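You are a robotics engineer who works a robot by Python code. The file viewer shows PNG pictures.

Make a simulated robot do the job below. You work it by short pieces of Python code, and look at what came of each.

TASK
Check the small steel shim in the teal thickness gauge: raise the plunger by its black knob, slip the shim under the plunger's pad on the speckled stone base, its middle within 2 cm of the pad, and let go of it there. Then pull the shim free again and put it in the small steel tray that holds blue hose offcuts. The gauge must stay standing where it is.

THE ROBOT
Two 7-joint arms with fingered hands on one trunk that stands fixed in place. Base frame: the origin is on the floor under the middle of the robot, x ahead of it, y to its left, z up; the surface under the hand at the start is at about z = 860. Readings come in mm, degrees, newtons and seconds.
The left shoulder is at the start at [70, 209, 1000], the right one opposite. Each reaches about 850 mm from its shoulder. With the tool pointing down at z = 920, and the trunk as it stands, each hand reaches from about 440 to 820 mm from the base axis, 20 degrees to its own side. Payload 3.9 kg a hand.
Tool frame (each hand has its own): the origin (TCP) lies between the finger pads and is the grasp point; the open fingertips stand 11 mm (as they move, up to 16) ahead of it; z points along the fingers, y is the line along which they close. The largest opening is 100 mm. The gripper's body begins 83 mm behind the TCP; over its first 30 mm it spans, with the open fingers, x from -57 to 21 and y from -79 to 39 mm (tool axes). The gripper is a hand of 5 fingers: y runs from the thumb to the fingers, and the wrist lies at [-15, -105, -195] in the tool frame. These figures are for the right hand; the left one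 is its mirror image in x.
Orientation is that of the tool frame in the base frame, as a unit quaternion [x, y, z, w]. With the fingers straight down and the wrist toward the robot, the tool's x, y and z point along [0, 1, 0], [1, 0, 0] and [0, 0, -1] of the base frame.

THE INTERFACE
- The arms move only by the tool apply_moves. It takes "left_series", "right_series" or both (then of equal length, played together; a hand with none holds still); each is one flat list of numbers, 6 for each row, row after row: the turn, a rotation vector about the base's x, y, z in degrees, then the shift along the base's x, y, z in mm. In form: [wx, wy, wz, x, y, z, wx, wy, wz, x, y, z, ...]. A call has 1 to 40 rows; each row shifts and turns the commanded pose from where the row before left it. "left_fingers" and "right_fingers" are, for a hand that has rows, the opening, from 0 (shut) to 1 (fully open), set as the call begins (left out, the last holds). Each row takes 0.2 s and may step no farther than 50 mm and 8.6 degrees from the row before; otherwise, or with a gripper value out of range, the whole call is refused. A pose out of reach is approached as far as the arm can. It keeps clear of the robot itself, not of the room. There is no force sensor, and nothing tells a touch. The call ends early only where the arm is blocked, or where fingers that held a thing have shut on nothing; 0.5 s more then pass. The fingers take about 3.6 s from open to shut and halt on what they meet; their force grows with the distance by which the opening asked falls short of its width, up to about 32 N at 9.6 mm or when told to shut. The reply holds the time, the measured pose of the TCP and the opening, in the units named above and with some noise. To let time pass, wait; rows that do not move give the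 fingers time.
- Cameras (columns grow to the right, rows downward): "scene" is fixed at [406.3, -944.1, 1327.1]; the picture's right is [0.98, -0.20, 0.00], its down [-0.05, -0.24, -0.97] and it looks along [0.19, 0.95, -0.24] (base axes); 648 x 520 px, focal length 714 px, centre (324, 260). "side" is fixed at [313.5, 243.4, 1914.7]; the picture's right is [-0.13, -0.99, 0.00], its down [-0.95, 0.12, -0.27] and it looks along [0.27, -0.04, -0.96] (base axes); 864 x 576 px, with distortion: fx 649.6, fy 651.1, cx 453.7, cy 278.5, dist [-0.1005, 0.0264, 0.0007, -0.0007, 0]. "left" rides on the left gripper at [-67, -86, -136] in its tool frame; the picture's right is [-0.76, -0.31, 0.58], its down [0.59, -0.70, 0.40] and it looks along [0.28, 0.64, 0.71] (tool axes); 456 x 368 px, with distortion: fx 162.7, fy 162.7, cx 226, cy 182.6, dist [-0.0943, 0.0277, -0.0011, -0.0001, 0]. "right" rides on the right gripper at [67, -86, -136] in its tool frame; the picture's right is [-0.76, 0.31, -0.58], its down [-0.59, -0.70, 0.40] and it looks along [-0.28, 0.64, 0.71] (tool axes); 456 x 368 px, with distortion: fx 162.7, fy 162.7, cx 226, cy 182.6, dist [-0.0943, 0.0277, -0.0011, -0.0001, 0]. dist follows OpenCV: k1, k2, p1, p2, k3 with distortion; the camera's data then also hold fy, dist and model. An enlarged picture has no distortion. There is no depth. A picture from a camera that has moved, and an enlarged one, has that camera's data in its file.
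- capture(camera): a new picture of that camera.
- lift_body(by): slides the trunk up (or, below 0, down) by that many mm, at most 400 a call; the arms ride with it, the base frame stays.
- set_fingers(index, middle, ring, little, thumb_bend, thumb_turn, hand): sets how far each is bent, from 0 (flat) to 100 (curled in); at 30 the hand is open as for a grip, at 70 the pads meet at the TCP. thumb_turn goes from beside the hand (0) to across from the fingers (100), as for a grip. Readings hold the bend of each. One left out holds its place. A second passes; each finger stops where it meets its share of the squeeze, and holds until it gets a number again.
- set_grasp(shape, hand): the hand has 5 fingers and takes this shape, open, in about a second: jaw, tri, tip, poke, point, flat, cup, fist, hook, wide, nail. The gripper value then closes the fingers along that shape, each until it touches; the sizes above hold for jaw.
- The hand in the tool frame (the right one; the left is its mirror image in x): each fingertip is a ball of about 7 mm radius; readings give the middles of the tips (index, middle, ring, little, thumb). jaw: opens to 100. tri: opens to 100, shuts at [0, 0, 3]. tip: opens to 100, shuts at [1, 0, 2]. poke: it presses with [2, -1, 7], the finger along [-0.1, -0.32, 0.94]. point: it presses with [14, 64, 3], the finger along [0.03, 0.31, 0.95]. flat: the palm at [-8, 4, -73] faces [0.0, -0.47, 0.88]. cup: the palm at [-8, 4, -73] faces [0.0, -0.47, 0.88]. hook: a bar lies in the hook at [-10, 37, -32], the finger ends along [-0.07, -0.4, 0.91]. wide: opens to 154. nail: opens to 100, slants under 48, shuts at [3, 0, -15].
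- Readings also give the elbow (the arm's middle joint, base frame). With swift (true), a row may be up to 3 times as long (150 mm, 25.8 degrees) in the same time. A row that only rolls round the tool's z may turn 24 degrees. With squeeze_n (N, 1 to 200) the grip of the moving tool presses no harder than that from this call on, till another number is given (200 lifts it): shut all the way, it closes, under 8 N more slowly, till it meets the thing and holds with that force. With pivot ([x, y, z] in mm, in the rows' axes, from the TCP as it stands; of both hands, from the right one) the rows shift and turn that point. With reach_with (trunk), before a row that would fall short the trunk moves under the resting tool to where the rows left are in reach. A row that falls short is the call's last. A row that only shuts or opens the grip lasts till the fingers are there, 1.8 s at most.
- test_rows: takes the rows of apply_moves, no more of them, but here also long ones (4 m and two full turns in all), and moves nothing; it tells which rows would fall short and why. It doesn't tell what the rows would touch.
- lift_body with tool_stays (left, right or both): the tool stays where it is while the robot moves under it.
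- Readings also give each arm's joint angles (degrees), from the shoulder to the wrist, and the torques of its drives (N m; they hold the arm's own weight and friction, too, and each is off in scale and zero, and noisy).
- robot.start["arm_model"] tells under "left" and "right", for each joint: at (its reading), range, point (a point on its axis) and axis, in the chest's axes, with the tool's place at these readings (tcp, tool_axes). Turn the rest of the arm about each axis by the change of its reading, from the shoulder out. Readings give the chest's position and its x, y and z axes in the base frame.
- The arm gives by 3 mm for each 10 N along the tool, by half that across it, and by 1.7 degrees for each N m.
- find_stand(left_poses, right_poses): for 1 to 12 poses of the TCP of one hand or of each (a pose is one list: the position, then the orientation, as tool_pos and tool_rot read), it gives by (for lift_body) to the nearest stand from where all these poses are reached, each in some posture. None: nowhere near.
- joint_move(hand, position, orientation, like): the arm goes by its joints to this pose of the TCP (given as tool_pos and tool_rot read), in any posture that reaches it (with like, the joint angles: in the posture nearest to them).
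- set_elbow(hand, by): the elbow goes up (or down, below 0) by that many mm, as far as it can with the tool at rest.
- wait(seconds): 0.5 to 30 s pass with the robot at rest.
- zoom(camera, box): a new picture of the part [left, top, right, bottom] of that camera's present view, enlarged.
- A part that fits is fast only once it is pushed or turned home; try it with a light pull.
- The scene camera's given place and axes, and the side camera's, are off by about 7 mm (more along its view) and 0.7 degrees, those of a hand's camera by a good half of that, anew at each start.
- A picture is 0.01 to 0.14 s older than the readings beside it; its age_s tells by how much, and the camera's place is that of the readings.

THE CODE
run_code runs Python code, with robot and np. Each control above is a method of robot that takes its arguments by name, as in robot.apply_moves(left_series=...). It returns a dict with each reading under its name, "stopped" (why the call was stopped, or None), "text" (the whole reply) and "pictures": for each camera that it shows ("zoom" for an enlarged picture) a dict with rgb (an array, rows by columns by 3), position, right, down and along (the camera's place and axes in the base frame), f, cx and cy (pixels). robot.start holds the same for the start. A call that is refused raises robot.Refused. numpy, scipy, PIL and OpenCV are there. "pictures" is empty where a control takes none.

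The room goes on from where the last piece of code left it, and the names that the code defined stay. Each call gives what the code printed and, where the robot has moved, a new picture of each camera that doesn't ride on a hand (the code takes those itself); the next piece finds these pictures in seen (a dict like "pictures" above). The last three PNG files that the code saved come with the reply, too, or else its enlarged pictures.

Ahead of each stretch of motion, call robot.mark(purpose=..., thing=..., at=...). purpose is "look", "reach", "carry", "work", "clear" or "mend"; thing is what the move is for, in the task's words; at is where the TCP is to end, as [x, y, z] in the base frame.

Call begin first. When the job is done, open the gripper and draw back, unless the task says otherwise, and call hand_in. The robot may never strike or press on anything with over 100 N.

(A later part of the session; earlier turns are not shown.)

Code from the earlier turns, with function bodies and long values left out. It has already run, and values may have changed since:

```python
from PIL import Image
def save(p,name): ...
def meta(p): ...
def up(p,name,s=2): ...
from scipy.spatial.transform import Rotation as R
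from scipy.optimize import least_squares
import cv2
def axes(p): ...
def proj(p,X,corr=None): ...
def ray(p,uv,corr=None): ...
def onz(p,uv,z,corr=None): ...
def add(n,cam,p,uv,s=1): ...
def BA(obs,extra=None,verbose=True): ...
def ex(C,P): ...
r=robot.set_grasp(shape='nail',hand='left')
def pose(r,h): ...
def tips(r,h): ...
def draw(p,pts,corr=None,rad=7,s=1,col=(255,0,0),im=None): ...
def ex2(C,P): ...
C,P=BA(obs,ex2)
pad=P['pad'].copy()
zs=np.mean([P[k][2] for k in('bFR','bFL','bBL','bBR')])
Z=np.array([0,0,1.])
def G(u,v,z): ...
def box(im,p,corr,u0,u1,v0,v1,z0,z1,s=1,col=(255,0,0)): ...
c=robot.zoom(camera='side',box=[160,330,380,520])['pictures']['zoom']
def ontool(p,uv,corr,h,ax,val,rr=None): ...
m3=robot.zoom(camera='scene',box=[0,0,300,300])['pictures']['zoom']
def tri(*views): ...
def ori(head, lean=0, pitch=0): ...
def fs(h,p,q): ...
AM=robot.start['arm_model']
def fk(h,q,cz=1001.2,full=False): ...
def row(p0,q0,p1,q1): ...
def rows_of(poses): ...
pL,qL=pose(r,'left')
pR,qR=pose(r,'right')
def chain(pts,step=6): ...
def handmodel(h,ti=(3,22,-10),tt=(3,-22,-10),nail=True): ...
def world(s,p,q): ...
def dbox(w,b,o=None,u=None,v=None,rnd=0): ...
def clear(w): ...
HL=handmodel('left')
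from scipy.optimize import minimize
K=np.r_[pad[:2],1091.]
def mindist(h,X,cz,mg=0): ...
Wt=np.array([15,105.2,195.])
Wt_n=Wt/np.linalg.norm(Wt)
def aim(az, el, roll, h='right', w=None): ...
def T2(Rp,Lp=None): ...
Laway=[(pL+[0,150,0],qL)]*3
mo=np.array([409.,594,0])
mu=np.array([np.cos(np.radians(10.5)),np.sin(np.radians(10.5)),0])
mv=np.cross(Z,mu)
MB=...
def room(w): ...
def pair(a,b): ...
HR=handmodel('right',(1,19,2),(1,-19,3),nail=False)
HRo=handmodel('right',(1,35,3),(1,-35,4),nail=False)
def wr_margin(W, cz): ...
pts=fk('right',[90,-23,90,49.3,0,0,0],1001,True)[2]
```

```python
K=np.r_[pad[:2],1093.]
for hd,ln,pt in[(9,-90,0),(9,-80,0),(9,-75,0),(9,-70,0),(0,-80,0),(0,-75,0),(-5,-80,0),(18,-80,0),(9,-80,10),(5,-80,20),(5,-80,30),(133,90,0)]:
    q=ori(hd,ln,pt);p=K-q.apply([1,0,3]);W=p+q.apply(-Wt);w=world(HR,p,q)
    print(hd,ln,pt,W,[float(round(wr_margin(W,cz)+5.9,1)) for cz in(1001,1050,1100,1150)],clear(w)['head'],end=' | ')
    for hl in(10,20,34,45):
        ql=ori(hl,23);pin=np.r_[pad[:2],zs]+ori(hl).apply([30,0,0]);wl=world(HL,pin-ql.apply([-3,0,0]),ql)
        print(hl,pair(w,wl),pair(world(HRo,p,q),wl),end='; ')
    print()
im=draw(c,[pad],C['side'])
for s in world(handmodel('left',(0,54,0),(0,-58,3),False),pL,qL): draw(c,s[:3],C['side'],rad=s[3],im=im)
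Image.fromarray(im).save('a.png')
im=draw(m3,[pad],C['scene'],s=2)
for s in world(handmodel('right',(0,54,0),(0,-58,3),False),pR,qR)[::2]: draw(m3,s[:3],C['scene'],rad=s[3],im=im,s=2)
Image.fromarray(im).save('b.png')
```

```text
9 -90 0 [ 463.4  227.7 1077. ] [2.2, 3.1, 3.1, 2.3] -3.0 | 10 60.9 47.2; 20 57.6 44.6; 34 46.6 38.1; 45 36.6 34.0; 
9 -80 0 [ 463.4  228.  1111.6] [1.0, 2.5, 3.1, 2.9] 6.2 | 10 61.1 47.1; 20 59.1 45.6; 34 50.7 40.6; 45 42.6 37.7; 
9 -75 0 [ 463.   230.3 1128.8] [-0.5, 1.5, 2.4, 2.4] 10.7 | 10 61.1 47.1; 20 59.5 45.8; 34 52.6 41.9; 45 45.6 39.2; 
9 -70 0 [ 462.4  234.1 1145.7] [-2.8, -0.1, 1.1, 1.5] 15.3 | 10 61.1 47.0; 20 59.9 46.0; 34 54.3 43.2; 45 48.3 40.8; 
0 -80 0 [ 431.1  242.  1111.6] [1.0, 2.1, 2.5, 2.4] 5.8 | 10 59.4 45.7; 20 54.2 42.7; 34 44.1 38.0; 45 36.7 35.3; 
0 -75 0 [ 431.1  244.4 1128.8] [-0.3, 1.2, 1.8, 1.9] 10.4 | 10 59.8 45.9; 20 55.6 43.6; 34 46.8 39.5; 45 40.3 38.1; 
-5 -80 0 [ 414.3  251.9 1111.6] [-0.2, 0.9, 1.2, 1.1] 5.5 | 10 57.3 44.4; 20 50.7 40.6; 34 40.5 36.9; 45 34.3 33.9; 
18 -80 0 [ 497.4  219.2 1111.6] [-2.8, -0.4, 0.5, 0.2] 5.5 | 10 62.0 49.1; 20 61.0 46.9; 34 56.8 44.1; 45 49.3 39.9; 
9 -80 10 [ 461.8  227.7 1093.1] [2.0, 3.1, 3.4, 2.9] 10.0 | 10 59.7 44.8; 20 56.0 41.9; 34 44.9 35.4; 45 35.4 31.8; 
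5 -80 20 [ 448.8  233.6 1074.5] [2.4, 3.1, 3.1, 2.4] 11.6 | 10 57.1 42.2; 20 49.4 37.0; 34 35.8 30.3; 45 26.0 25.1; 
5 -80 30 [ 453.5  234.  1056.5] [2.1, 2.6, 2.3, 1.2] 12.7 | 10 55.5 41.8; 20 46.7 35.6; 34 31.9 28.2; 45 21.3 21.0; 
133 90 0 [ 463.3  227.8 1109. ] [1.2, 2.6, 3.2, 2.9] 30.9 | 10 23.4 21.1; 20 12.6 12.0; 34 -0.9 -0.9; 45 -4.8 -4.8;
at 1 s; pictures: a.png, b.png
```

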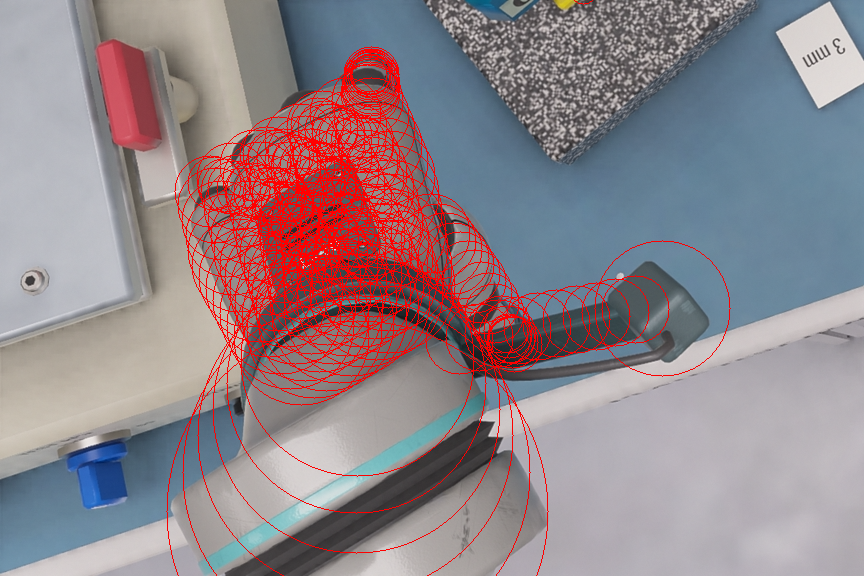

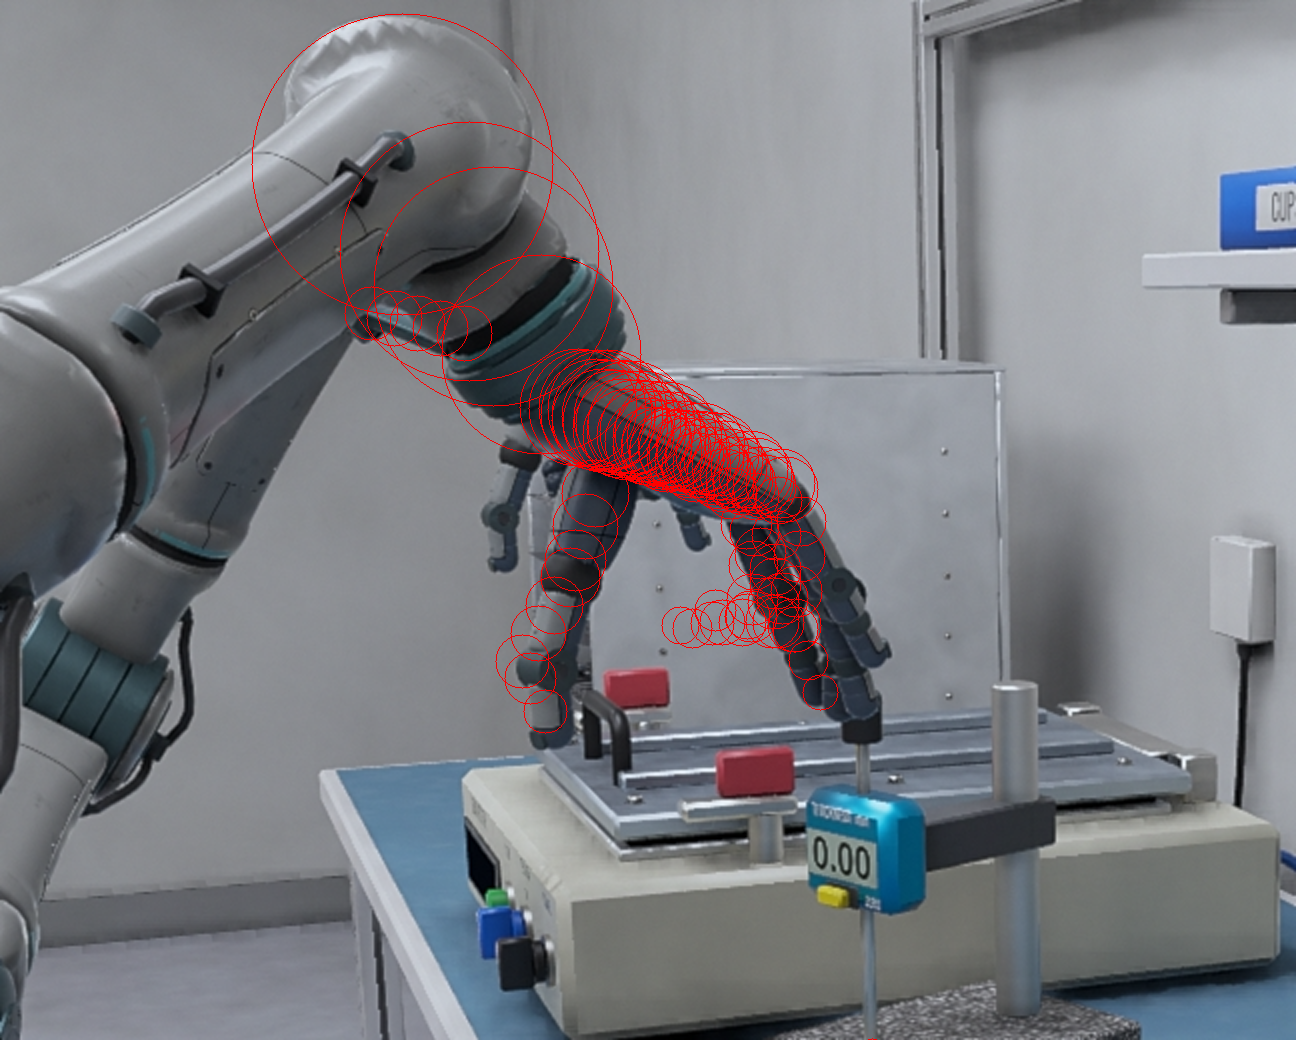

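```python
from scipy.interpolate import CubicSpline,PchipInterpolator
from scipy.spatial.transform import RotationSpline,Slerp
def path(wps,n=None,vmax=42,wmax=7.8,ease=True):
    ps=np.array([w[0] for w in wps],float);qs=R.concatenate([w[1] for w in wps])
    seg=[max(np.linalg.norm(ps[i+1]-ps[i])/vmax,np.degrees((qs[i+1]*qs[i].inv()).magnitude())/wmax,1e-3) for i in range(len(ps)-1)]
    t=np.r_[0,np.cumsum(seg)];fp=PchipInterpolator(t,ps);fq=Slerp(t,qs)
    tt=np.linspace(0,t[-1],400);tt[-1]=t[-1];PP=fp(tt);QQ=fq(tt)
    cost=np.r_[0,np.cumsum(np.maximum(np.linalg.norm(np.diff(PP,axis=0),axis=1)/vmax,np.degrees((QQ[1:]*QQ[:-1].inv()).magnitude())/wmax))]
    def prof(n): 
        w=np.ones(n)
        if ease and n>=4: w[0]=.55;w[-1]=.35;w[-2]=.7
        return w
    if n is None:
        n=1
        while prof(n).sum()<cost[-1]: n+=1
    s=np.r_[0,np.cumsum(prof(n))]/prof(n).sum()*cost[-1];ts=np.clip(np.interp(s,cost,tt),0,t[-1]);ts[0]=0;ts[-1]=t[-1]
    return [(fp(x),fq(x)) for x in ts]
def minroom(model,poses):
    o={}
    for (p0,q0),(p1,q1) in zip(poses[:-1],poses[1:]):
        for f in(.33,.66,1):
            q=R.from_rotvec((q1*q0.inv()).as_rotvec()*f)*q0
            for k,v in room(world(model,p0+(p1-p0)*f,q)).items(): o[k]=min(o.get(k,1e9),v)
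    return o
Sc=np.mean([P[k] for k in('sA','sB','sC','sD')],axis=0);la=(P['sA']+P['sB']-P['sC']-P['sD']);sa=np.degrees(np.arctan2(la[1],la[0]));la/=np.linalg.norm(la);print(Sc,sa)
LEAN=22
qpick=ori(sa+90,LEAN);pin0=np.r_[Sc[:2],860]-la*15;ppre=pin0+[0,0,30]
qg=ori(30,LEAN);ping=np.r_[pad[:2],zs]+ori(30).apply([32,0,0])
qk=ori(5,-78,10);pk=K-qk.apply([1,0,3])
Lp=[(ppre,qpick),(pin0,qpick),(pin0+[0,0,55],qpick),(G(-85,0,920),ori(75,LEAN)),(G(-50,45,910),qg),(G(-40,40,900),qg),(G(-40,40,900),qg),(G(-40,40,900),qg),(ping,qg)]
Rp=[(pR,qR)]*4+[(np.array([540,150,1130.]),aim(45,25,40)),(pk-qk.apply([0,0,70]),qk),(pk,qk),(pk+[0,0,18],qk),(pk+[0,0,18],qk)]
print(T2(Rp,Lp))
pa=path([(pL,qL),(ppre+[-15,5,70],ori(sa+80,LEAN)),(ppre,qpick)]);print(len(pa),minroom(handmodel('left',(0,54,0),(0,-58,3),False),pa))
print(robot.test_rows(left_series=rows_of(pa))['text'])
```

```text
[490.  315.3 862.8] 22.722766199863862
left hand would fall short: row 1, 2, 3, 4 (row 1: joint 1, 7 at its end (1 is at the shoulder); short by 123.0 mm and 33.0 degrees; another posture of the arm reaches the last pose; with reach_with the robot looks for a place from which the rows are in reach)
15 {'head': 78.4, 'btn': 73.2, 'arm': 112.6, 'col': 186.2, 'mach': 213.6, 'lid': 246.3, 'red': 198.0, 'handle': 246.0}
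left hand would fall short: row 8, 9, 10, 11, 12, 13 (row 8: joint 1, 7 at its end (1 is at the shoulder); short by 9.0 mm and 3.0 degrees; another posture of the arm reaches the last pose; with reach_with the robot looks for a place from which the rows are in reach)
left fingertips at the last pose, as now bent (base frame): [[456.0, 361.0, 890.0], [463.0, 292.0, 914.0], [450.0, 281.0, 913.0], [438.0, 279.0, 916.0], [500.0, 257.0, 887.0]]
at 1 s; pictures: scene, side
```

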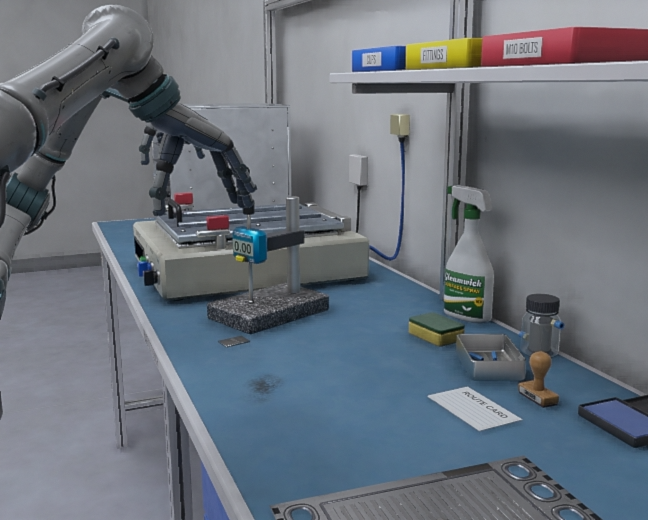

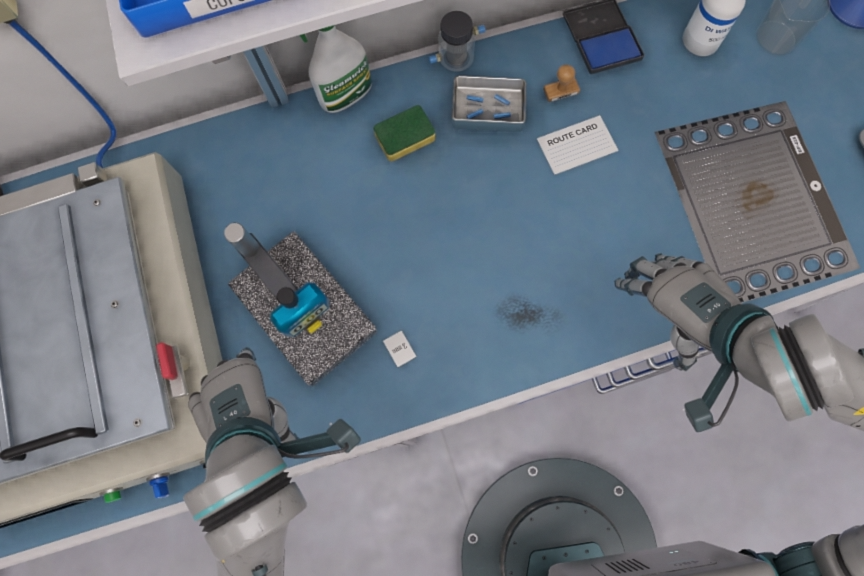

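```python
def ik(h,p,q,q0,cz,fix=None,it=60):
    x=np.array(q0,float);Rt=q.as_matrix()
    for _ in range(it):
        pos,Ro,pts,axs=fk(h,x,cz,True)
        e=np.r_[p-pos,200*cv2.Rodrigues(Rt@Ro.T)[0].ravel()]
        if np.linalg.norm(e)<.2: return (x+180)%360-180
        J=np.r_[np.cross(axs,pos-pts).T,200*axs.T]
        if fix is not None: J[:,fix]=0
        d=np.degrees(J.T@np.linalg.solve(J@J.T+25*np.eye(6),e));x+=d*min(1,20/np.abs(d).max())
    return None
def sols(h,p,q,cz,js=range(60,171,15)):
    rg=np.array(AM[h]['range']);out=[]
    for j1 in js:
        got=[]
        for s in range(14):
            q0=np.random.uniform(rg[:,0],rg[:,1]);q0[0]=j1;q0[1]=50;q0[2]=90;q0[3]=100
            x=ik(h,p,q,q0,cz,0,40)
            if x is not None and (x[:4]>rg[:4,0]-10).all() and (x[:4]<rg[:4,1]+10).all() and not any(np.abs(x-g).max()<2 for g in got): got.append(x)
        for x in sorted(got,key=lambda x:x[5]): print('   ',x,'OK' if ((x>rg[:,0])&(x<rg[:,1])).all() else '--',fk(h,x,cz,True)[2][3])
for cz in(1001,1100,1190):
    print('pick',cz);sols('left',pin0,qpick,cz)
print('gauge');sols('left',ping,qg,1050,range(0,171,25))
```

```text
pick 1001
    [ 120.    58.5   62.9  119.2  -38.9 -153.9 -122.8] OK [ 226.1  440.4 1075.8]
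    [120.   58.5  62.9 119.2  10.8 153.9 -73.1] OK [ 226.   440.5 1075.8]
    [ 135.    52.3   45.9  119.2  -46.4 -134.6 -136.1] OK [ 220.4  423.7 1122.8]
    [135.   52.4  45.9 119.2  33.4 134.6 -56.3] OK [ 220.3  423.8 1122.7]
    [ 150.    38.    27.2  119.2  -49.1 -110.2 -150.4] OK [ 210.   375.2 1191.8]
    [150.   38.   27.2 119.2  59.6 110.2 -41.7] OK [ 210.   375.2 1191.7]
pick 1100
    [  75.    60.9   95.4  118.3  -42.3 -175.1 -104.1] -- [ 230.4  446.  1059.7]
    [ 75.   60.9  95.4 118.2 -33.3 175.9 -95. ] -- [ 230.6  445.9 1059.7]
    [  90.    60.5   79.   118.3  -56.8 -152.5 -121.3] OK [ 236.5  445.1 1094.3]
    [ 90.   60.5  79.  118.3  -4.6 152.5 -69.1] OK [ 236.5  445.1 1094.3]
    [ 105.    57.8   62.4  118.2  -61.1 -138.6 -128.7] OK [ 242.7  438.4 1132.2]
    [105.   57.8  62.4 118.3  13.1 138.6 -54.6] OK [ 242.6  438.5 1132.2]
    [ 120.    51.4   45.2  118.2  -63.1 -123.4 -135.5] OK [ 249.7  420.7 1180. ]
    [120.   51.4  45.2 118.3  31.1 123.4 -41.3] OK [ 249.7  420.7 1180. ]
    [ 135.    36.2   26.2  118.2  -62.5 -100.3 -144.7] OK [ 258.   368.3 1251. ]
    [135.   36.2  26.2 118.3  55.5 100.4 -26.6] OK [ 258.   368.4 1251. ]
pick 1190
    [  60.    57.4   98.1  112.3  -77.2 -149.2 -126.4] OK [ 227.2  435.6 1103.7]
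    [ 60.   57.4  98.1 112.3 -19.5 149.2 -68.7] OK [ 227.2  435.6 1103.6]
    [  75.    57.4   81.1  112.3  -77.8 -138.5 -129.4] OK [ 242.2  435.4 1138.9]
    [ 75.   57.4  81.1 112.3  -3.5 138.6 -55.2] OK [ 242.1  435.5 1138.9]
    [  90.    54.7   63.9  112.3  -77.5 -127.7 -132. ] OK [ 257.6  428.4 1177. ]
    [ 90.   54.7  63.9 112.3  11.4 127.7 -43.1] OK [ 257.6  428.4 1177. ]
    [ 105.    48.1   46.1  112.3  -76.4 -114.2 -135. ] OK [ 275.9  408.8 1224. ]
    [105.   48.1  46.1 112.3  28.1 114.2 -30.5] OK [ 275.9  408.9 1224. ]
    [ 120.    32.1   25.7  112.3  -72.9  -91.9 -140.3] OK [ 300.   351.  1292.3]
    [120.   32.1  25.7 112.3  52.4  91.9 -15.1] OK [ 300.   350.9 1292.3]
gauge
    [  0.  132.  151.1 106.3 -37.4 -18.3  28.2] -- [  95.4  432.2 1232.3]
    [   0.   132.   151.1  106.3  133.4   18.3 -161.1] -- [  95.4  432.2 1232.3]
    [ 25.  110.8 144.7 106.3 -72.2 -40.7  57.1] OK [  54.9  484.1 1138.4]
    [  25.   110.8  144.7  106.3   86.8   40.7 -144. ] OK [  54.9  484.  1138.4]
    [ 50.  103.1 127.1 106.3 -78.  -51.4  60.8] OK [  48.4  494.6 1091. ]
    [  50.   103.2  127.1  106.3   75.    51.4 -146.3] OK [  48.3  494.6 1091. ]
    [ 75.  100.5 106.1 106.3 -80.4 -57.3  62.1] OK [  47.8  497.1 1064.3]
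    [  75.   100.5  106.1  106.3   69.    57.3 -148.4] OK [  47.7  497.1 1064.3]
    [100.  100.1  84.3 106.3 -82.1 -61.9  62.9] OK [  48.7  497.4 1043.3]
    [ 100.   100.1   84.2  106.3   64.5   61.9 -150.5] OK [  48.7  497.4 1043.3]
    [125.  101.6  62.7 106.3 -83.8 -67.   63.6] OK [  51.1  496.2 1020.5]
    [ 125.   101.5   62.7  106.3   59.6   67.  -153. ] OK [  51.1  496.2 1020.6]
    [150.  106.1  42.9 106.3 -86.2 -74.6  64.3] OK [ 57.9 491.  986.6]
    [ 150.   106.2   42.9  106.3   52.1   74.7 -157.5] OK [ 57.8 491.  986.5]
at 1 s; pictures: none, as the robot has not moved
```

```python
HLo=handmodel('left',(0,54,0),(0,-58,3),False)
qs=np.array(r['left_joint angles'])
wR0=world(handmodel('right',(0,54,0),(0,-58,3),False),pR,qR)
for tgt,hd in[(ppre+[-25,0,90],105),(ppre+[-40,0,130],90),(ppre+[-40,20,150],70)]:
  for seed in([140,45,40,115,40,120,-50],[140,45,40,115,-45,-120,-140]):
    x=ik('left',tgt,ori(hd,LEAN),seed,1001.2,0)
    if x is None: print('none');continue
    ps=[(fk('left',qs+(x-qs)*f)[0],R.from_matrix(fk('left',qs+(x-qs)*f)[1])) for f in np.linspace(0,1,11)]
    print(hd,x);print(np.array([p for p,q in ps]).T);print(minroom(HLo,ps),min(pair(world(HLo,p,q),wR0) for p,q in ps))
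# plain rows with different detours
for via in [[(np.array([470,330,1050.]),ori(24,0,20))],[(np.array([480,300,1000.]),ori(0,0,30))],[(np.array([480,280,1000.]),ori(-10,20,40))],[(np.array([480,280,980.]),ori(20,40,40))],[(np.array([460,330,980.]),ori(30,22,0))]]:
    print(robot.test_rows(left_series=rows_of([(pL,qL)]+via+Lp[:5]))['text'].split('\n')[0])
```

```text
none
none
none
none
70 [ 140.    80.1   80.3  127.6   15.   149.5 -129.7]
[[ 399.5  423.2  428.   425.8  430.2  450.6  485.7  521.7  536.   509.   436.1]
 [ 444.5  328.8  231.9  171.8  158.2  189.   249.5  315.1  359.8  365.7  329.4]
 [1193.8 1197.6 1238.1 1303.6 1374.6 1425.8 1432.9 1382.2 1279.7 1152.7 1040.1]]
{'head': 62.6, 'btn': 76.4, 'arm': 97.4, 'col': 139.9, 'mach': 218.4, 'lid': 257.8, 'red': 212.4, 'handle': 272.3} 132.4
70 [ 140.    80.2   80.2  127.5  -42.3 -149.4  172.9]
[[ 399.5  408.2  415.8  422.4  427.9  432.3  435.5  437.5  438.3  437.9  436.1]
 [ 444.5  431.4  418.5  406.1  394.   382.3  371.   360.1  349.5  339.3  329.5]
 [1193.8 1178.7 1163.2 1147.6 1131.8 1116.  1100.2 1084.7 1069.4 1054.5 1040. ]]
{'head': 64.6, 'btn': 76.2, 'arm': 99.7, 'col': 163.7, 'mach': 212.8, 'lid': 233.9, 'red': 188.8, 'handle': 243.6} 186.6
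left hand would fall short: row 2, 3, 4, 5 (row 2: joint 1, 7 at its end (1 is at the shoulder); short by 66.0 mm and 36.0 degrees; another posture of the arm reaches the last pose; with reach_with the robot looks for a place from which the rows are in reach)
left hand would fall short: row 2, 3, 4, 5 (row 2: joint 4 at its end (1 is at the shoulder); short by 94.0 mm and 94.0 degrees; another posture of the arm reaches the last pose; with reach_with the robot looks for a place from which the rows are in reach)
left hand would fall short: row 2, 3, 4, 5 (row 2: joint 4 at its end (1 is at the shoulder); short by 95.0 mm and 105.0 degrees; another posture of the arm reaches the last pose; with reach_with the robot looks for a place from which the rows are in reach)
left hand would fall short: row 1, 2, 3, 4, 5 (row 1: joint 4 at its end (1 is at the shoulder); short by 20.0 mm and 4.0 degrees; another posture of the arm reaches the last pose; with reach_with the robot looks for a place from which the rows are in reach)
left hand would fall short: row 2, 3, 4, 5 (row 2: joint 1, 7 at its end (1 is at the shoulder); short by 38.0 mm and 34.0 degrees; another posture of the arm reaches the last pose; with reach_with the robot looks for a place from which the rows are in reach)
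at 1 s; pictures: scene, side
```

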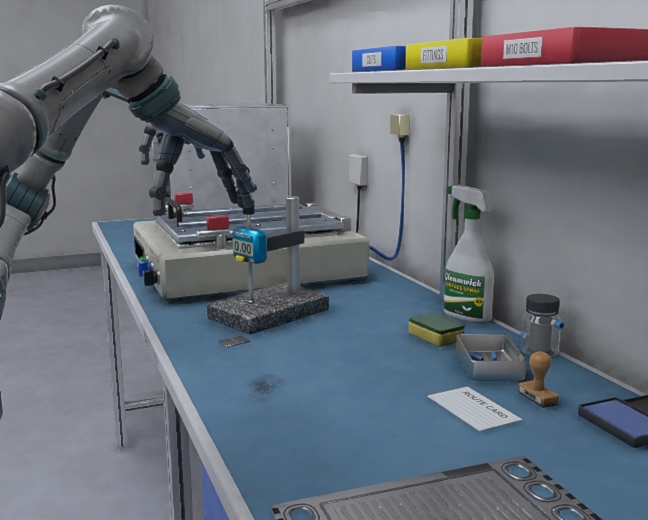

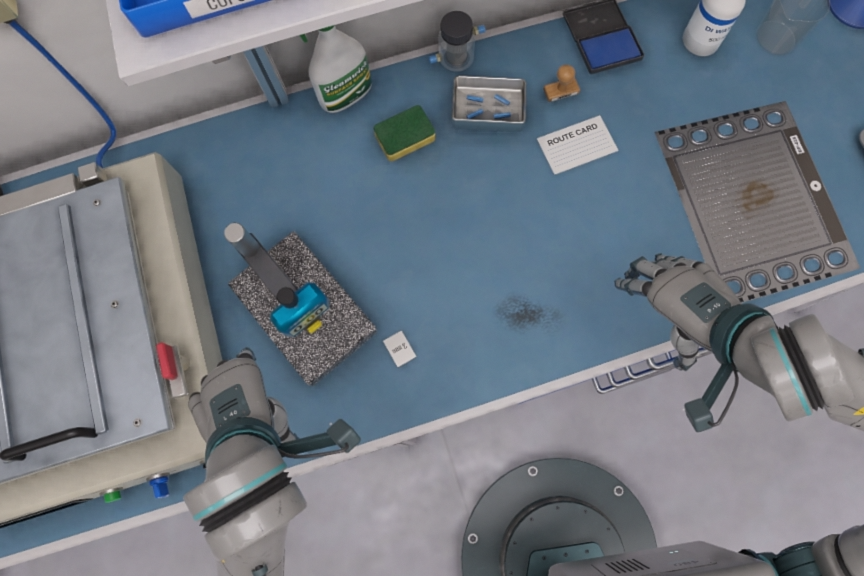

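```python
robot.mark(purpose='reach',thing='small steel shim',at=[476,310,862])
r=robot.lift_body(by=130,tool_stays='both');print(r['text'])
pL,qL=pose(r,'left');pR,qR=pose(r,'right');cz=r['chest position'][2]
qs=np.array(r['left_joint angles'])
for tgt,hd in[(ppre+[-10,0,50],110),(ppre+[-25,0,90],105),(ppre+[-30,0,130],90)]:
  for j1 in(110,125,140):
    x=ik('left',tgt,ori(hd,LEAN),[j1,55,55,115,30,125,-50],cz,0)
    if x is None: print('none');continue
    ps=[(fk('left',qs+(x-qs)*f,cz)[0],R.from_matrix(fk('left',qs+(x-qs)*f,cz)[1])) for f in np.linspace(0,1,11)]
    print(hd,x);print(np.array([p for p,q in ps]).T);print(min(minroom(HLo,ps).values()),min(pair(world(HLo,p,q),wR0) for p,q in ps))
print(robot.test_rows(left_series=rows_of([(pL,qL)]+Lp[:5]))['text'].split('\n')[0])
```

```text
clock: 3.5
left_tool_pos: [400.5, 445.3, 1192.3]
left_tool_rot: [0.545, 0.838, 0.001, 0.0]
left_finger_gap: 99.8
left_shape: nail
left_bend: [30.0, 91.0, 93.0, 95.0, 29.0, 98.0]
left_fingertips: [[-0.6, 54.4, 0.3], [9.3, -13.0, -32.0], [24.4, -16.5, -40.4], [33.5, -16.2, -48.1], [0.3, -57.7, 2.9]]
left_joint angles: [160.5, 93.1, 68.5, 112.0, -47.0, -139.0, 88.6]
left_joint torques: [8.11, -14.3, 7.18, -1.81, -0.32, 0.02, 0.1]
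left_elbow: [84.8, 496.2, 1140.0]
right_tool_pos: [432.5, 0.4, 1174.0]
right_tool_rot: [0.546, 0.838, 0.0, -0.001]
right_finger_gap: 99.7
right_shape: jaw
right_bend: [30.0, 30.0, 30.0, 30.0, 30.0, 98.0]
right_fingertips: [[6.0, 54.2, 0.1], [-11.0, 56.8, 4.2], [-28.1, 57.1, -0.4], [-42.7, 53.2, -21.0], [0.3, -58.0, 3.0]]
right_joint angles: [144.5, 38.9, 76.2, 113.9, 84.7, 82.3, -152.0]
right_joint torques: [10.65, -1.11, 6.86, -6.25, -0.23, -0.48, 0.01]
right_elbow: [217.4, -367.0, 1321.1]
trunk travel left (down, up): [-772.0, 68.0]
chest position: [0.3, 0.6, 1130.6]
chest axes: [[1.0, 0.0, 0.0001], [0.0, 1.0, 0.0001], [-0.0001, -0.0001, 1.0]]
110 [110.   61.8  65.8 123.1   7.2 148.7 -67.4]
[[ 399.5  430.3  447.4  466.1  499.4  549.5  604.9  642.4  637.3  576.1  466.1]
 [ 444.4  326.   223.7  154.4  126.8  139.7  182.5  238.5  288.4  315.6  309.5]
 [1192.  1190.  1218.6 1267.8 1318.  1344.4 1326.4 1256.8 1148.1 1030.5  940. ]]
30.0 90.1
110 [125.   57.   49.3 123.1  25.1 133.6 -53.4]
[[ 399.5  426.   436.5  450.4  483.2  537.4  599.   642.1  639.7  578.1  466.1]
 [ 444.4  322.4  216.5  142.9  109.   113.4  147.4  198.3  251.4  292.6  309.6]
 [1192.  1188.  1213.5 1259.5 1306.1 1328.4 1306.2 1234.3 1127.6 1017.7  940. ]]
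44.2 78.2
110 [140.   45.9  31.8 123.1  46.3 114.  -39.2]
[[ 399.5  421.1  423.   429.5  459.3  515.4  582.3  631.4  633.9  575.7  466.1]
 [ 444.4  317.4  206.4  125.5   80.7   71.2   92.8  138.9  200.3  263.2  309.5]
 [1192.  1185.9 1206.1 1245.8 1286.4 1303.2 1276.9 1203.9 1101.5 1002.2  940. ]]
65.6 42.3
105 [110.   67.2  73.5 128.8  -5.5 162.4 -86.8]
[[ 399.5  431.3  448.9  464.9  491.   531.2  577.2  609.6  605.7  551.2  451.1]
 [ 444.4  326.3  224.9  157.6  133.9  152.9  202.9  264.   313.4  331.9  309.5]
 [1192.  1194.5 1228.8 1284.6 1342.5 1378.4 1370.3 1308.6 1202.7 1080.9  980. ]]
32.4 100.2
105 [125.   64.4  57.7 128.8  13.  146.7 -70.9]
[[ 399.5  426.7  437.7  449.2  475.8  521.6  575.9  615.5  614.6  557.9  451.1]
 [ 444.4  323.1  218.5  147.6  118.7  130.1  171.3  226.2  277.1  308.5  309.5]
 [1192.  1192.3 1223.7 1276.4 1331.1 1362.9 1350.7 1286.7 1182.7 1068.4  980. ]]
38.6 90.1
105 [140.   58.2  41.4 128.8  30.5 131.2 -57.3]
[[ 399.5  422.5  426.8  433.1  458.6  507.8  568.1  613.7  616.4  560.   451.1]
 [ 444.4  319.4  211.   135.1   98.8  100.3  131.7  181.6  237.1  284.4  309.5]
 [1192.  1190.5 1218.3 1267.  1317.7 1345.7 1330.4 1265.2 1163.7 1056.7  980. ]]
52.5 76.5
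90 [110.   75.3  82.3 135.1  -2.7 155.1 -99.4]
[[ 399.5  426.7  438.7  447.3  464.6  496.8  538.6  573.2  578.   535.8  446.1]
 [ 444.4  328.2  228.1  160.9  136.2  153.5  201.9  261.7  310.4  329.3  309.5]
 [1192.  1195.5 1231.  1288.6 1350.7 1393.8 1395.7 1344.1 1245.3 1124.9 1020. ]]
57.4 108.6
90 [125.   74.3  66.9 135.1   7.  146.9 -90.8]
[[ 399.5  424.3  432.8  439.   456.6  491.6  537.9  576.5  583.1  539.7  446.1]
 [ 444.4  326.5  224.8  156.1  129.   142.4  185.9  242.   291.   316.5  309.5]
 [1192.  1194.2 1228.1 1284.1 1344.3 1385.5 1385.6 1333.4 1236.1 1119.6 1020. ]]
55.7 104.4
90 [140.   71.6  51.3 135.1  16.9 138.3 -82.4]
[[ 399.5  422.   426.8  430.1  447.3  484.8  535.1  577.6  586.3  542.5  446.1]
 [ 444.4  324.4  220.7  149.5  118.7  127.   164.9  217.4  268.   302.1  309.5]
 [1192.  1193.1 1225.1 1278.9 1337.  1376.2 1374.8 1322.5 1226.8 1114.  1020. ]]
56.9 98.8
left hand would fall short: row 1, 2, 3, 4, 5 (row 1: joint 1, 7 at its end (1 is at the shoulder); short by 123.0 mm and 33.0 degrees; another posture of the arm reaches the last pose; with reach_with the robot looks for a place from which the rows are in reach)
at 3 s; pictures: scene, side
```

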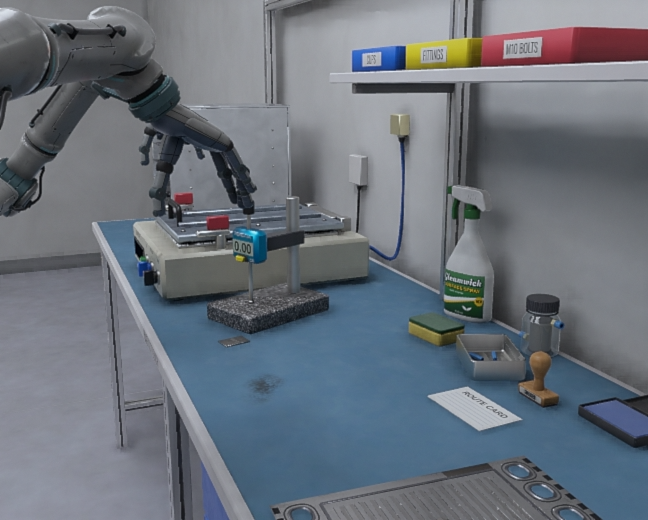

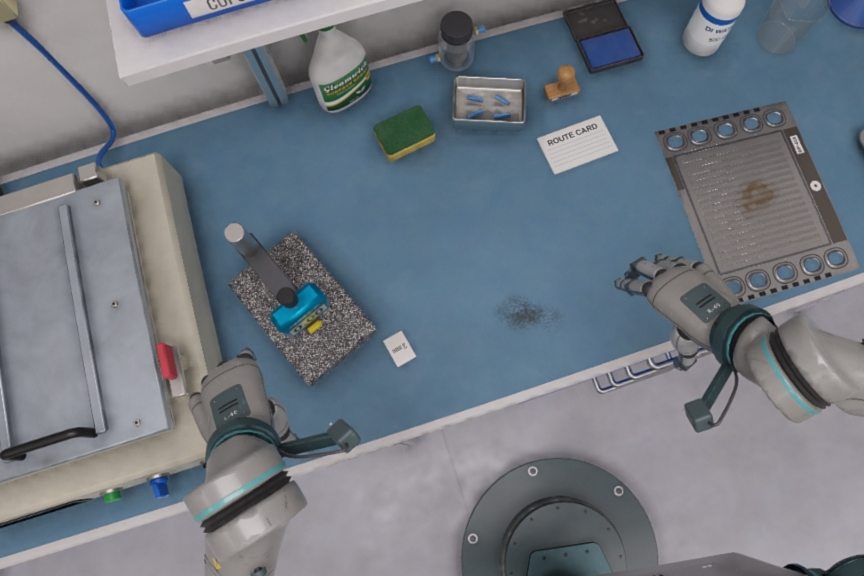

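```python
import time,itertools
t0=time.time()
Lq=[(ppre+[0,-15,25],ori(105,LEAN)),(pin0,qpick),(pin0+[0,0,55],ori(100,LEAN)),(G(-85,0,920),ori(70,LEAN)),(G(-50,45,910),qg)]
for vp in([520,250,1000.],[540,270,1080.]):
  for hd,ln,pt in[(-30,0,38),(-20,0,38),(-10,0,38),(-20,0,25),(-20,0,50),(-5,20,38),(5,30,35),(15,40,30),(25,45,25),(10,30,50)]:
    print(vp,hd,ln,pt,robot.test_rows(left_series=rows_of([(pL,qL),(np.array(vp),ori(hd,ln,pt))]+Lq))['text'].split('\n')[0][:150])
print(time.time()-t0)
```

```text
[520, 250, 1000.0] -30 0 38 left hand would fall short: row 2, 3, 4, 5 (row 2: joint 4 at its end (1 is at the shoulder); short by 73.0 mm and 90.0 degrees; another posture of th
[520, 250, 1000.0] -20 0 38 left hand would fall short: row 2, 3, 4, 5 (row 2: joint 4 at its end (1 is at the shoulder); short by 82.0 mm and 95.0 degrees; another posture of th
[520, 250, 1000.0] -10 0 38 left hand would fall short: row 2, 3, 4, 5 (row 2: joint 4 at its end (1 is at the shoulder); short by 91.0 mm and 97.0 degrees; another posture of th
[520, 250, 1000.0] -20 0 25 left hand would fall short: row 2, 3, 4, 5 (row 2: joint 7 at its end (1 is at the shoulder); short by 39.0 mm and 45.0 degrees; another posture of th
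[520, 250, 1000.0] -20 0 50 left hand would fall short: row 2, 3, 4, 5 (row 2: joint 2, 4, 5 at its end (1 is at the shoulder); short by 82.0 mm and 96.0 degrees; another posture
[520, 250, 1000.0] -5 20 38 left hand would fall short: row 2, 3, 4, 5 (row 2: joint 4 at its end (1 is at the shoulder); short by 77.0 mm and 83.0 degrees; another posture of th
[520, 250, 1000.0] 5 30 35 left hand would fall short: row 2, 3, 4, 5 (row 2: joint 4 at its end (1 is at the shoulder); short by 78.0 mm and 79.0 degrees; another posture of th
[520, 250, 1000.0] 15 40 30 left hand would fall short: row 2, 3, 4, 5 (row 2: joint 4 at its end (1 is at the shoulder); short by 76.0 mm and 72.0 degrees; another posture of th
[520, 250, 1000.0] 25 45 25 left hand would fall short: row 2, 3, 4, 5 (row 2: joint 4 at its end (1 is at the shoulder); short by 80.0 mm and 69.0 degrees; another posture of th
[520, 250, 1000.0] 10 30 50 left hand would fall short: row 2, 3, 4, 5 (row 2: joint 2, 4, 5 at its end (1 is at the shoulder); short by 90.0 mm and 91.0 degrees; another posture
[540, 270, 1080.0] -30 0 38 left hand would fall short: row 2, 3, 4, 5 (row 2: joint 4 at its end (1 is at the shoulder); short by 105.0 mm and 77.0 degrees; another posture of t
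[540, 270, 1080.0] -20 0 38 left hand would fall short: row 2, 3, 4, 5 (row 2: joint 7 at its end (1 is at the shoulder); short by 70.0 mm and 48.0 degrees; another posture of th
[540, 270, 1080.0] -10 0 38 left hand would fall short: row 2, 3, 4, 5 (row 2: joint 3, 7 at its end (1 is at the shoulder); short by 62.0 mm and 39.0 degrees; another posture of
[540, 270, 1080.0] -20 0 25 left hand would fall short: row 2, 3, 4, 5 (row 2: joint 3, 7 at its end (1 is at the shoulder); short by 55.0 mm and 39.0 degrees; another posture of
[540, 270, 1080.0] -20 0 50 left hand would fall short: row 2, 3, 4, 5 (row 2: joint 4 at its end (1 is at the shoulder); short by 135.0 mm and 93.0 degrees; another posture of t
[540, 270, 1080.0] -5 20 38 left hand would fall short: row 2, 3, 4, 5 (row 2: joint 7 at its end (1 is at the shoulder); short by 70.0 mm and 45.0 degrees; another posture of th
[540, 270, 1080.0] 5 30 35 left hand would fall short: row 2, 3, 4, 5 (row 2: joint 7 at its end (1 is at the shoulder); short by 72.0 mm and 43.0 degrees; another posture of th
[540, 270, 1080.0] 15 40 30 left hand would fall short: row 2, 3, 4, 5 (row 2: joint 7 at its end (1 is at the shoulder); short by 78.0 mm and 43.0 degrees; another posture of th
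[540, 270, 1080.0] 25 45 25 left hand would fall short: row 2, 3, 4, 5 (row 2: joint 7 at its end (1 is at the shoulder); short by 85.0 mm and 43.0 degrees; another posture of th
[540, 270, 1080.0] 10 30 50 left hand would fall short: row 2, 3, 4, 5 (row 2: joint 4 at its end (1 is at the shoulder); short by 141.0 mm and 85.0 degrees; another posture of t
7.628923416137695
at 3 s; pictures: scene, side
```

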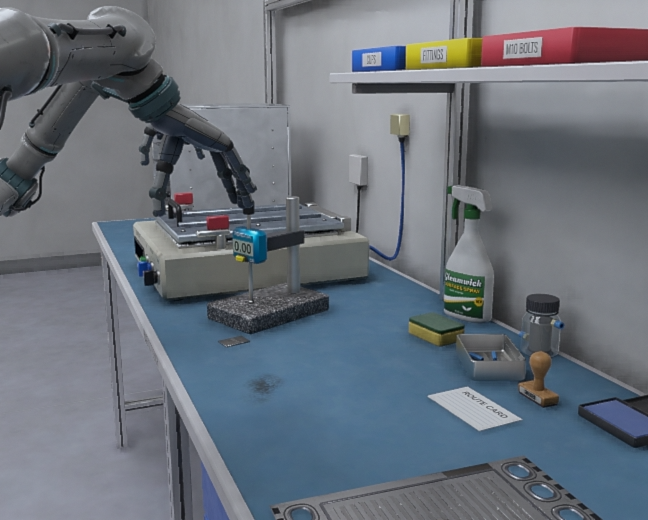

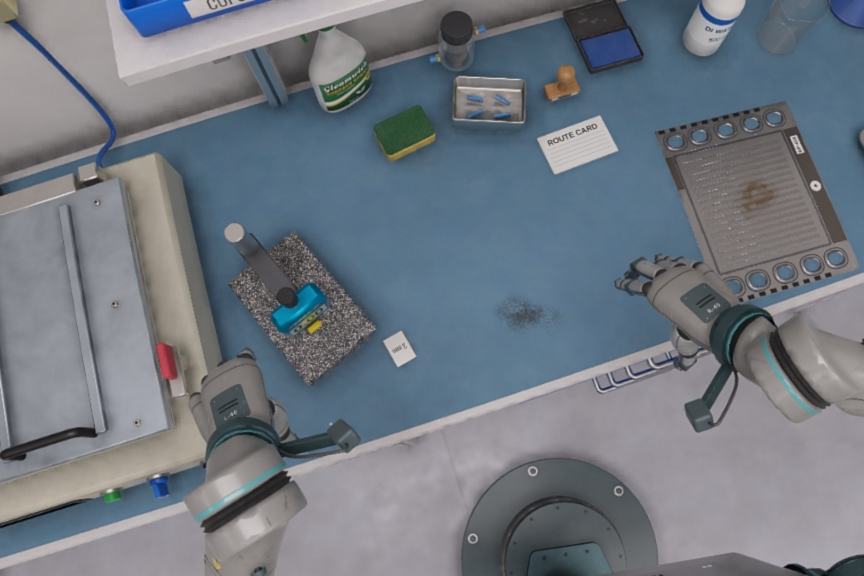

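```python
rgL=np.array(AM['left']['range'])
pend=ppre+[0,-8,25];qend=ori(110,LEAN)
xe=ik('left',pend,qend,[122,55,55,115,30,125,-50],cz,0);print(xe)
HLs=HLo[::6];wRs=wR0[::6]
def optpath(qs,xe,N=16,wj=0.6,wr=1.5,seedmid=None):
    X0=np.linspace(qs,xe,N+1)
    def res(v):
        X=np.r_[[qs],v.reshape(-1,7),[xe]];F=[fk('left',x,cz) for x in X];rr=[]
        for i in range(N):
            rr+=list(F[i+1][0]-F[i][0])+list(wr*np.degrees(cv2.Rodrigues(F[i+1][1]@F[i][1].T)[0].ravel()))+list(wj*(X[i+1]-X[i])*[3,3,3,3,1,1,1])
        for x,(p,Ro) in zip(X[1:-1],F[1:-1]):
            rr+=list(10*np.maximum(0,np.maximum(rgL[:,0]+9-x,x-rgL[:,1]+9)))
            w=np.c_[p+HLs[:,:3]@Ro.T,HLs[:,3]]
            dd=(np.linalg.norm(w[:,None,:3]-wRs[None,:,:3],axis=2)-w[:,None,3]-wRs[None,:,3]).min()
            rr+=[2*max(0,70-dd),2*max(0,60-dbox(w,(-30,135,-40,40,860,1105))),2*max(0,905-(w[:,2]-w[:,3]).min())]
        return np.array(rr)
    s=least_squares(res,X0[1:-1].ravel(),max_nfev=40);return np.r_[[qs],s.x.reshape(-1,7),[xe]]
X=optpath(qs,xe,N=14)
def jposes(X,n):
    f=CubicSpline(np.linspace(0,1,len(X)),X);return [(fk('left',f(t),cz)[0],R.from_matrix(fk('left',f(t),cz)[1])) for t in np.linspace(0,1,n+1)]
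ps=jposes(X,14)
for x,(p,q) in zip(X,ps): print(x,p,q.apply([0,.6,.8]).round(2).tolist())
ps=jposes(X,28);ps[0]=(pL,qL);print(np.linalg.norm(np.array(rows_of(ps)).reshape(-1,2,3),axis=2).T)
print(robot.test_rows(left_series=rows_of(ps+Lq[1:]))['text'])
```

```text
[122.   52.8  47.7 120.3  28.9 127.4 -46.8]
[ 160.5   93.1   68.5  112.   -47.  -139.    88.6] [ 399.5  444.4 1192. ] [0.55, 0.24, -0.8]
[ 156.1   99.3   71.4  115.6  -49.3 -126.3   83.7] [ 407.   417.7 1167.8] [0.61, 0.07, -0.79]
[ 150.7  105.8   73.2  119.2  -51.4 -112.5   77.9] [ 413.9  390.9 1144.1] [0.67, -0.1, -0.74]
[144.4 112.3  73.9 122.9 -53.1 -97.4  71. ] [ 420.   364.1 1120.8] [0.71, -0.25, -0.66]
[136.9 118.   72.8 126.  -54.9 -80.5  63.1] [ 428.4  339.9 1095.7] [0.74, -0.38, -0.56]
[128.3 122.   69.5 128.2 -55.1 -60.9  52.5] [ 439.8  318.9 1069.9] [0.77, -0.47, -0.43]
[119.5 122.9  64.3 129.2 -50.9 -39.5  36.7] [ 453.7  301.4 1044.5] [0.82, -0.5, -0.28]
[112.1 120.1  58.4 130.3 -38.8 -18.3  14.2] [ 470.4  287.  1019.5] [0.87, -0.46, -0.16]
[108.1 115.   54.1 132.6 -19.7   1.1 -11.9] [489.7 274.9 995.2] [0.92, -0.35, -0.15]
[108.5 108.7  52.5 135.2   1.2  21.4 -35.2] [509.  267.8 971.8] [0.93, -0.21, -0.29]
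[113.   99.9  53.5 136.   17.9  47.3 -50.9] [521.6 266.2 951.4] [0.85, -0.06, -0.53]
[117.8  88.   54.2 135.4  21.7  76.9 -53.4] [516.8 269.6 938.9] [0.68, 0.15, -0.72]
[120.6  75.9  53.1 132.8  22.1  99.1 -50.7] [503.9 277.6 929.9] [0.49, 0.36, -0.79]
[122.   64.1  50.9 127.4  24.6 115.3 -48.6] [490.7 289.7 922. ] [0.29, 0.53, -0.8]
[122.   52.8  47.7 120.3  28.9 127.4 -46.8] [476.1 301.6 915. ] [0.08, 0.67, -0.74]
[[ 5.8  5.7  5.6  5.6  5.5  5.4  5.4  5.4  5.6  5.6  5.5  5.3  5.   4.6  4.3  4.6  5.6  6.9  8.3  9.4 10.   9.7  8.8  8.1  8.   7.9  7.8  7.7]
 [19.1 18.4 18.3 18.2 18.1 17.9 17.9 17.9 17.8 17.4 17.1 16.8 16.7 16.6 16.6 16.7 16.1 15.2 13.5 10.8  7.8  7.   8.5  9.2  9.7  9.9  9.9 10.1]]
every row is in reach
left fingertips at the last pose, as now bent (base frame): [[517.0, 476.0, 911.0], [449.0, 461.0, 937.0], [437.0, 474.0, 940.0], [431.0, 483.0, 943.0], [420.0, 419.0, 908.0]]
at 3 s; pictures: scene, side
```

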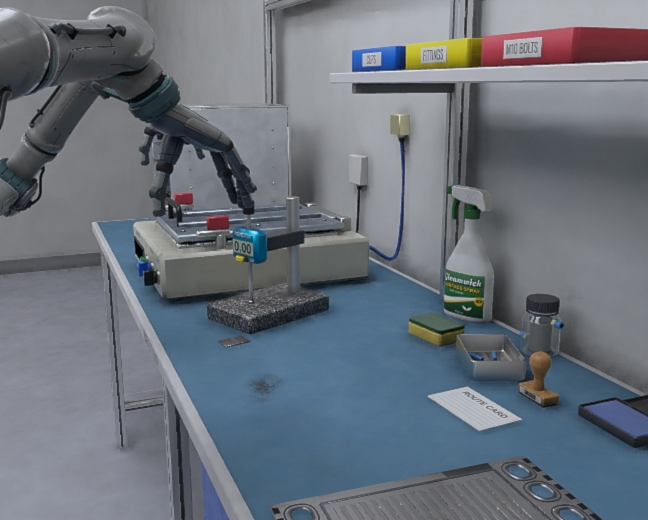

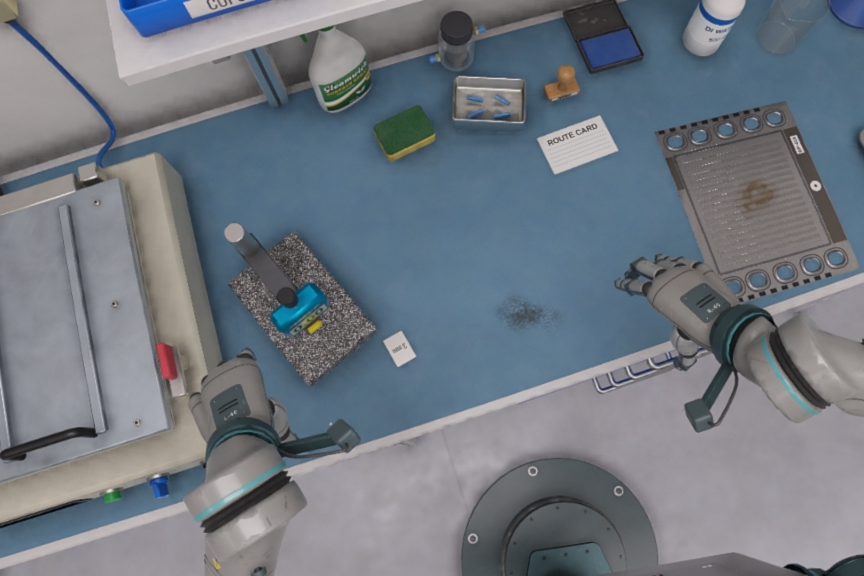

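```python
pa=path(ps[:-1]+[(ppre,qpick)],vmax=24,wmax=7.5);print(len(pa),minroom(HLo,pa),min((world(HLo,p,q)[:,2]-HLo[:,3]).min() for p,q in pa))
t=robot.test_rows(left_series=rows_of(pa+Lq[1:]))['text'];print(t)
cmd={'left':(pL,qL),'right':(pR,qR)}
def show(r,hs=('left',)):
    print('stopped',r['stopped'],'clock',r['clock'],'chest',r['chest position'])
    for h in hs:
        p,q=pose(r,h);print(h,p,'err',p-cmd[h][0],np.degrees((q*cmd[h][1].inv()).as_rotvec()),'gap',r[h+'_finger_gap'],'bend',r[h+'_bend'])
        print('  joints',r[h+'_joint angles'],'elbow',r[h+'_elbow']);print('  torques',r[h+'_joint torques']);print('  tips tool',r[h+'_fingertips']);print('  index,thumb',tips(r,h)[0],tips(r,h)[4])
if t.startswith('every'):
    robot.mark(purpose='reach',thing='small steel shim',at=[476,310,862])
    r=robot.apply_moves(left_series=rows_of(pa),left_fingers=0.44);cmd['left']=pa[-1];show(r);print(r['text'][:300])
    a=robot.zoom(camera='left',box=[170,160,290,260])['pictures']['zoom'];up(a,'a.png')
    b=robot.zoom(camera='scene',box=[180,280,288,362])['pictures']['zoom'];up(b,'b.png')
```

```text
28 {'head': 68.3, 'btn': 58.6, 'arm': 101.5, 'col': 178.7, 'mach': 138.5, 'lid': 174.8, 'red': 174.9, 'handle': 211.5} 879.7153501588699
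every row is in reach
left fingertips at the last pose, as now bent (base frame): [[517.0, 476.0, 911.0], [449.0, 461.0, 937.0], [437.0, 474.0, 940.0], [431.0, 483.0, 943.0], [420.0, 419.0, 908.0]]
stopped None clock 10.8 chest [-0.0, -0.4, 1129.5]
left [474.5 307.6 892.3] err [-1.6 -1.9  2.3] [-0.2 -0.3 -0.1] gap 43.5 bend [62.0, 91.0, 94.0, 96.0, 43.0, 100.0]
  joints [86.5, 61.1, 83.4, 118.9, -9.9, 157.0, -73.8] elbow [234.3, 448.4, 1116.9]
  torques [15.25, 0.83, 8.94, 0.38, -0.43, -0.16, 0.01]
  tips tool [[-2.2, 29.5, -14.4], [9.4, -11.2, -32.0], [24.4, -16.5, -40.4], [33.5, -16.2, -48.1], [0.0, -29.0, -13.1]]
  index,thumb [460.  333.6 906.3] [481.1 279.  904.6]
clock: 10.8
left_tool_pos: [474.5, 307.6, 892.3]
left_tool_rot: [-0.193, 0.962, 0.035, 0.189]
left_finger_gap: 43.5
left_shape: nail
left_bend: [62.0, 91.0, 94.0, 96.0, 43.0, 100.0]
left_fingertips: [[-2.2, 29.5, -14.4], [9.4, -11.2, -32.0], [24.4, -16.5, -40.4], [33.5, -16.2, -48.1], [0.0, -29.0, -
at 11 s; pictures: scene, side, a.png, b.png
```

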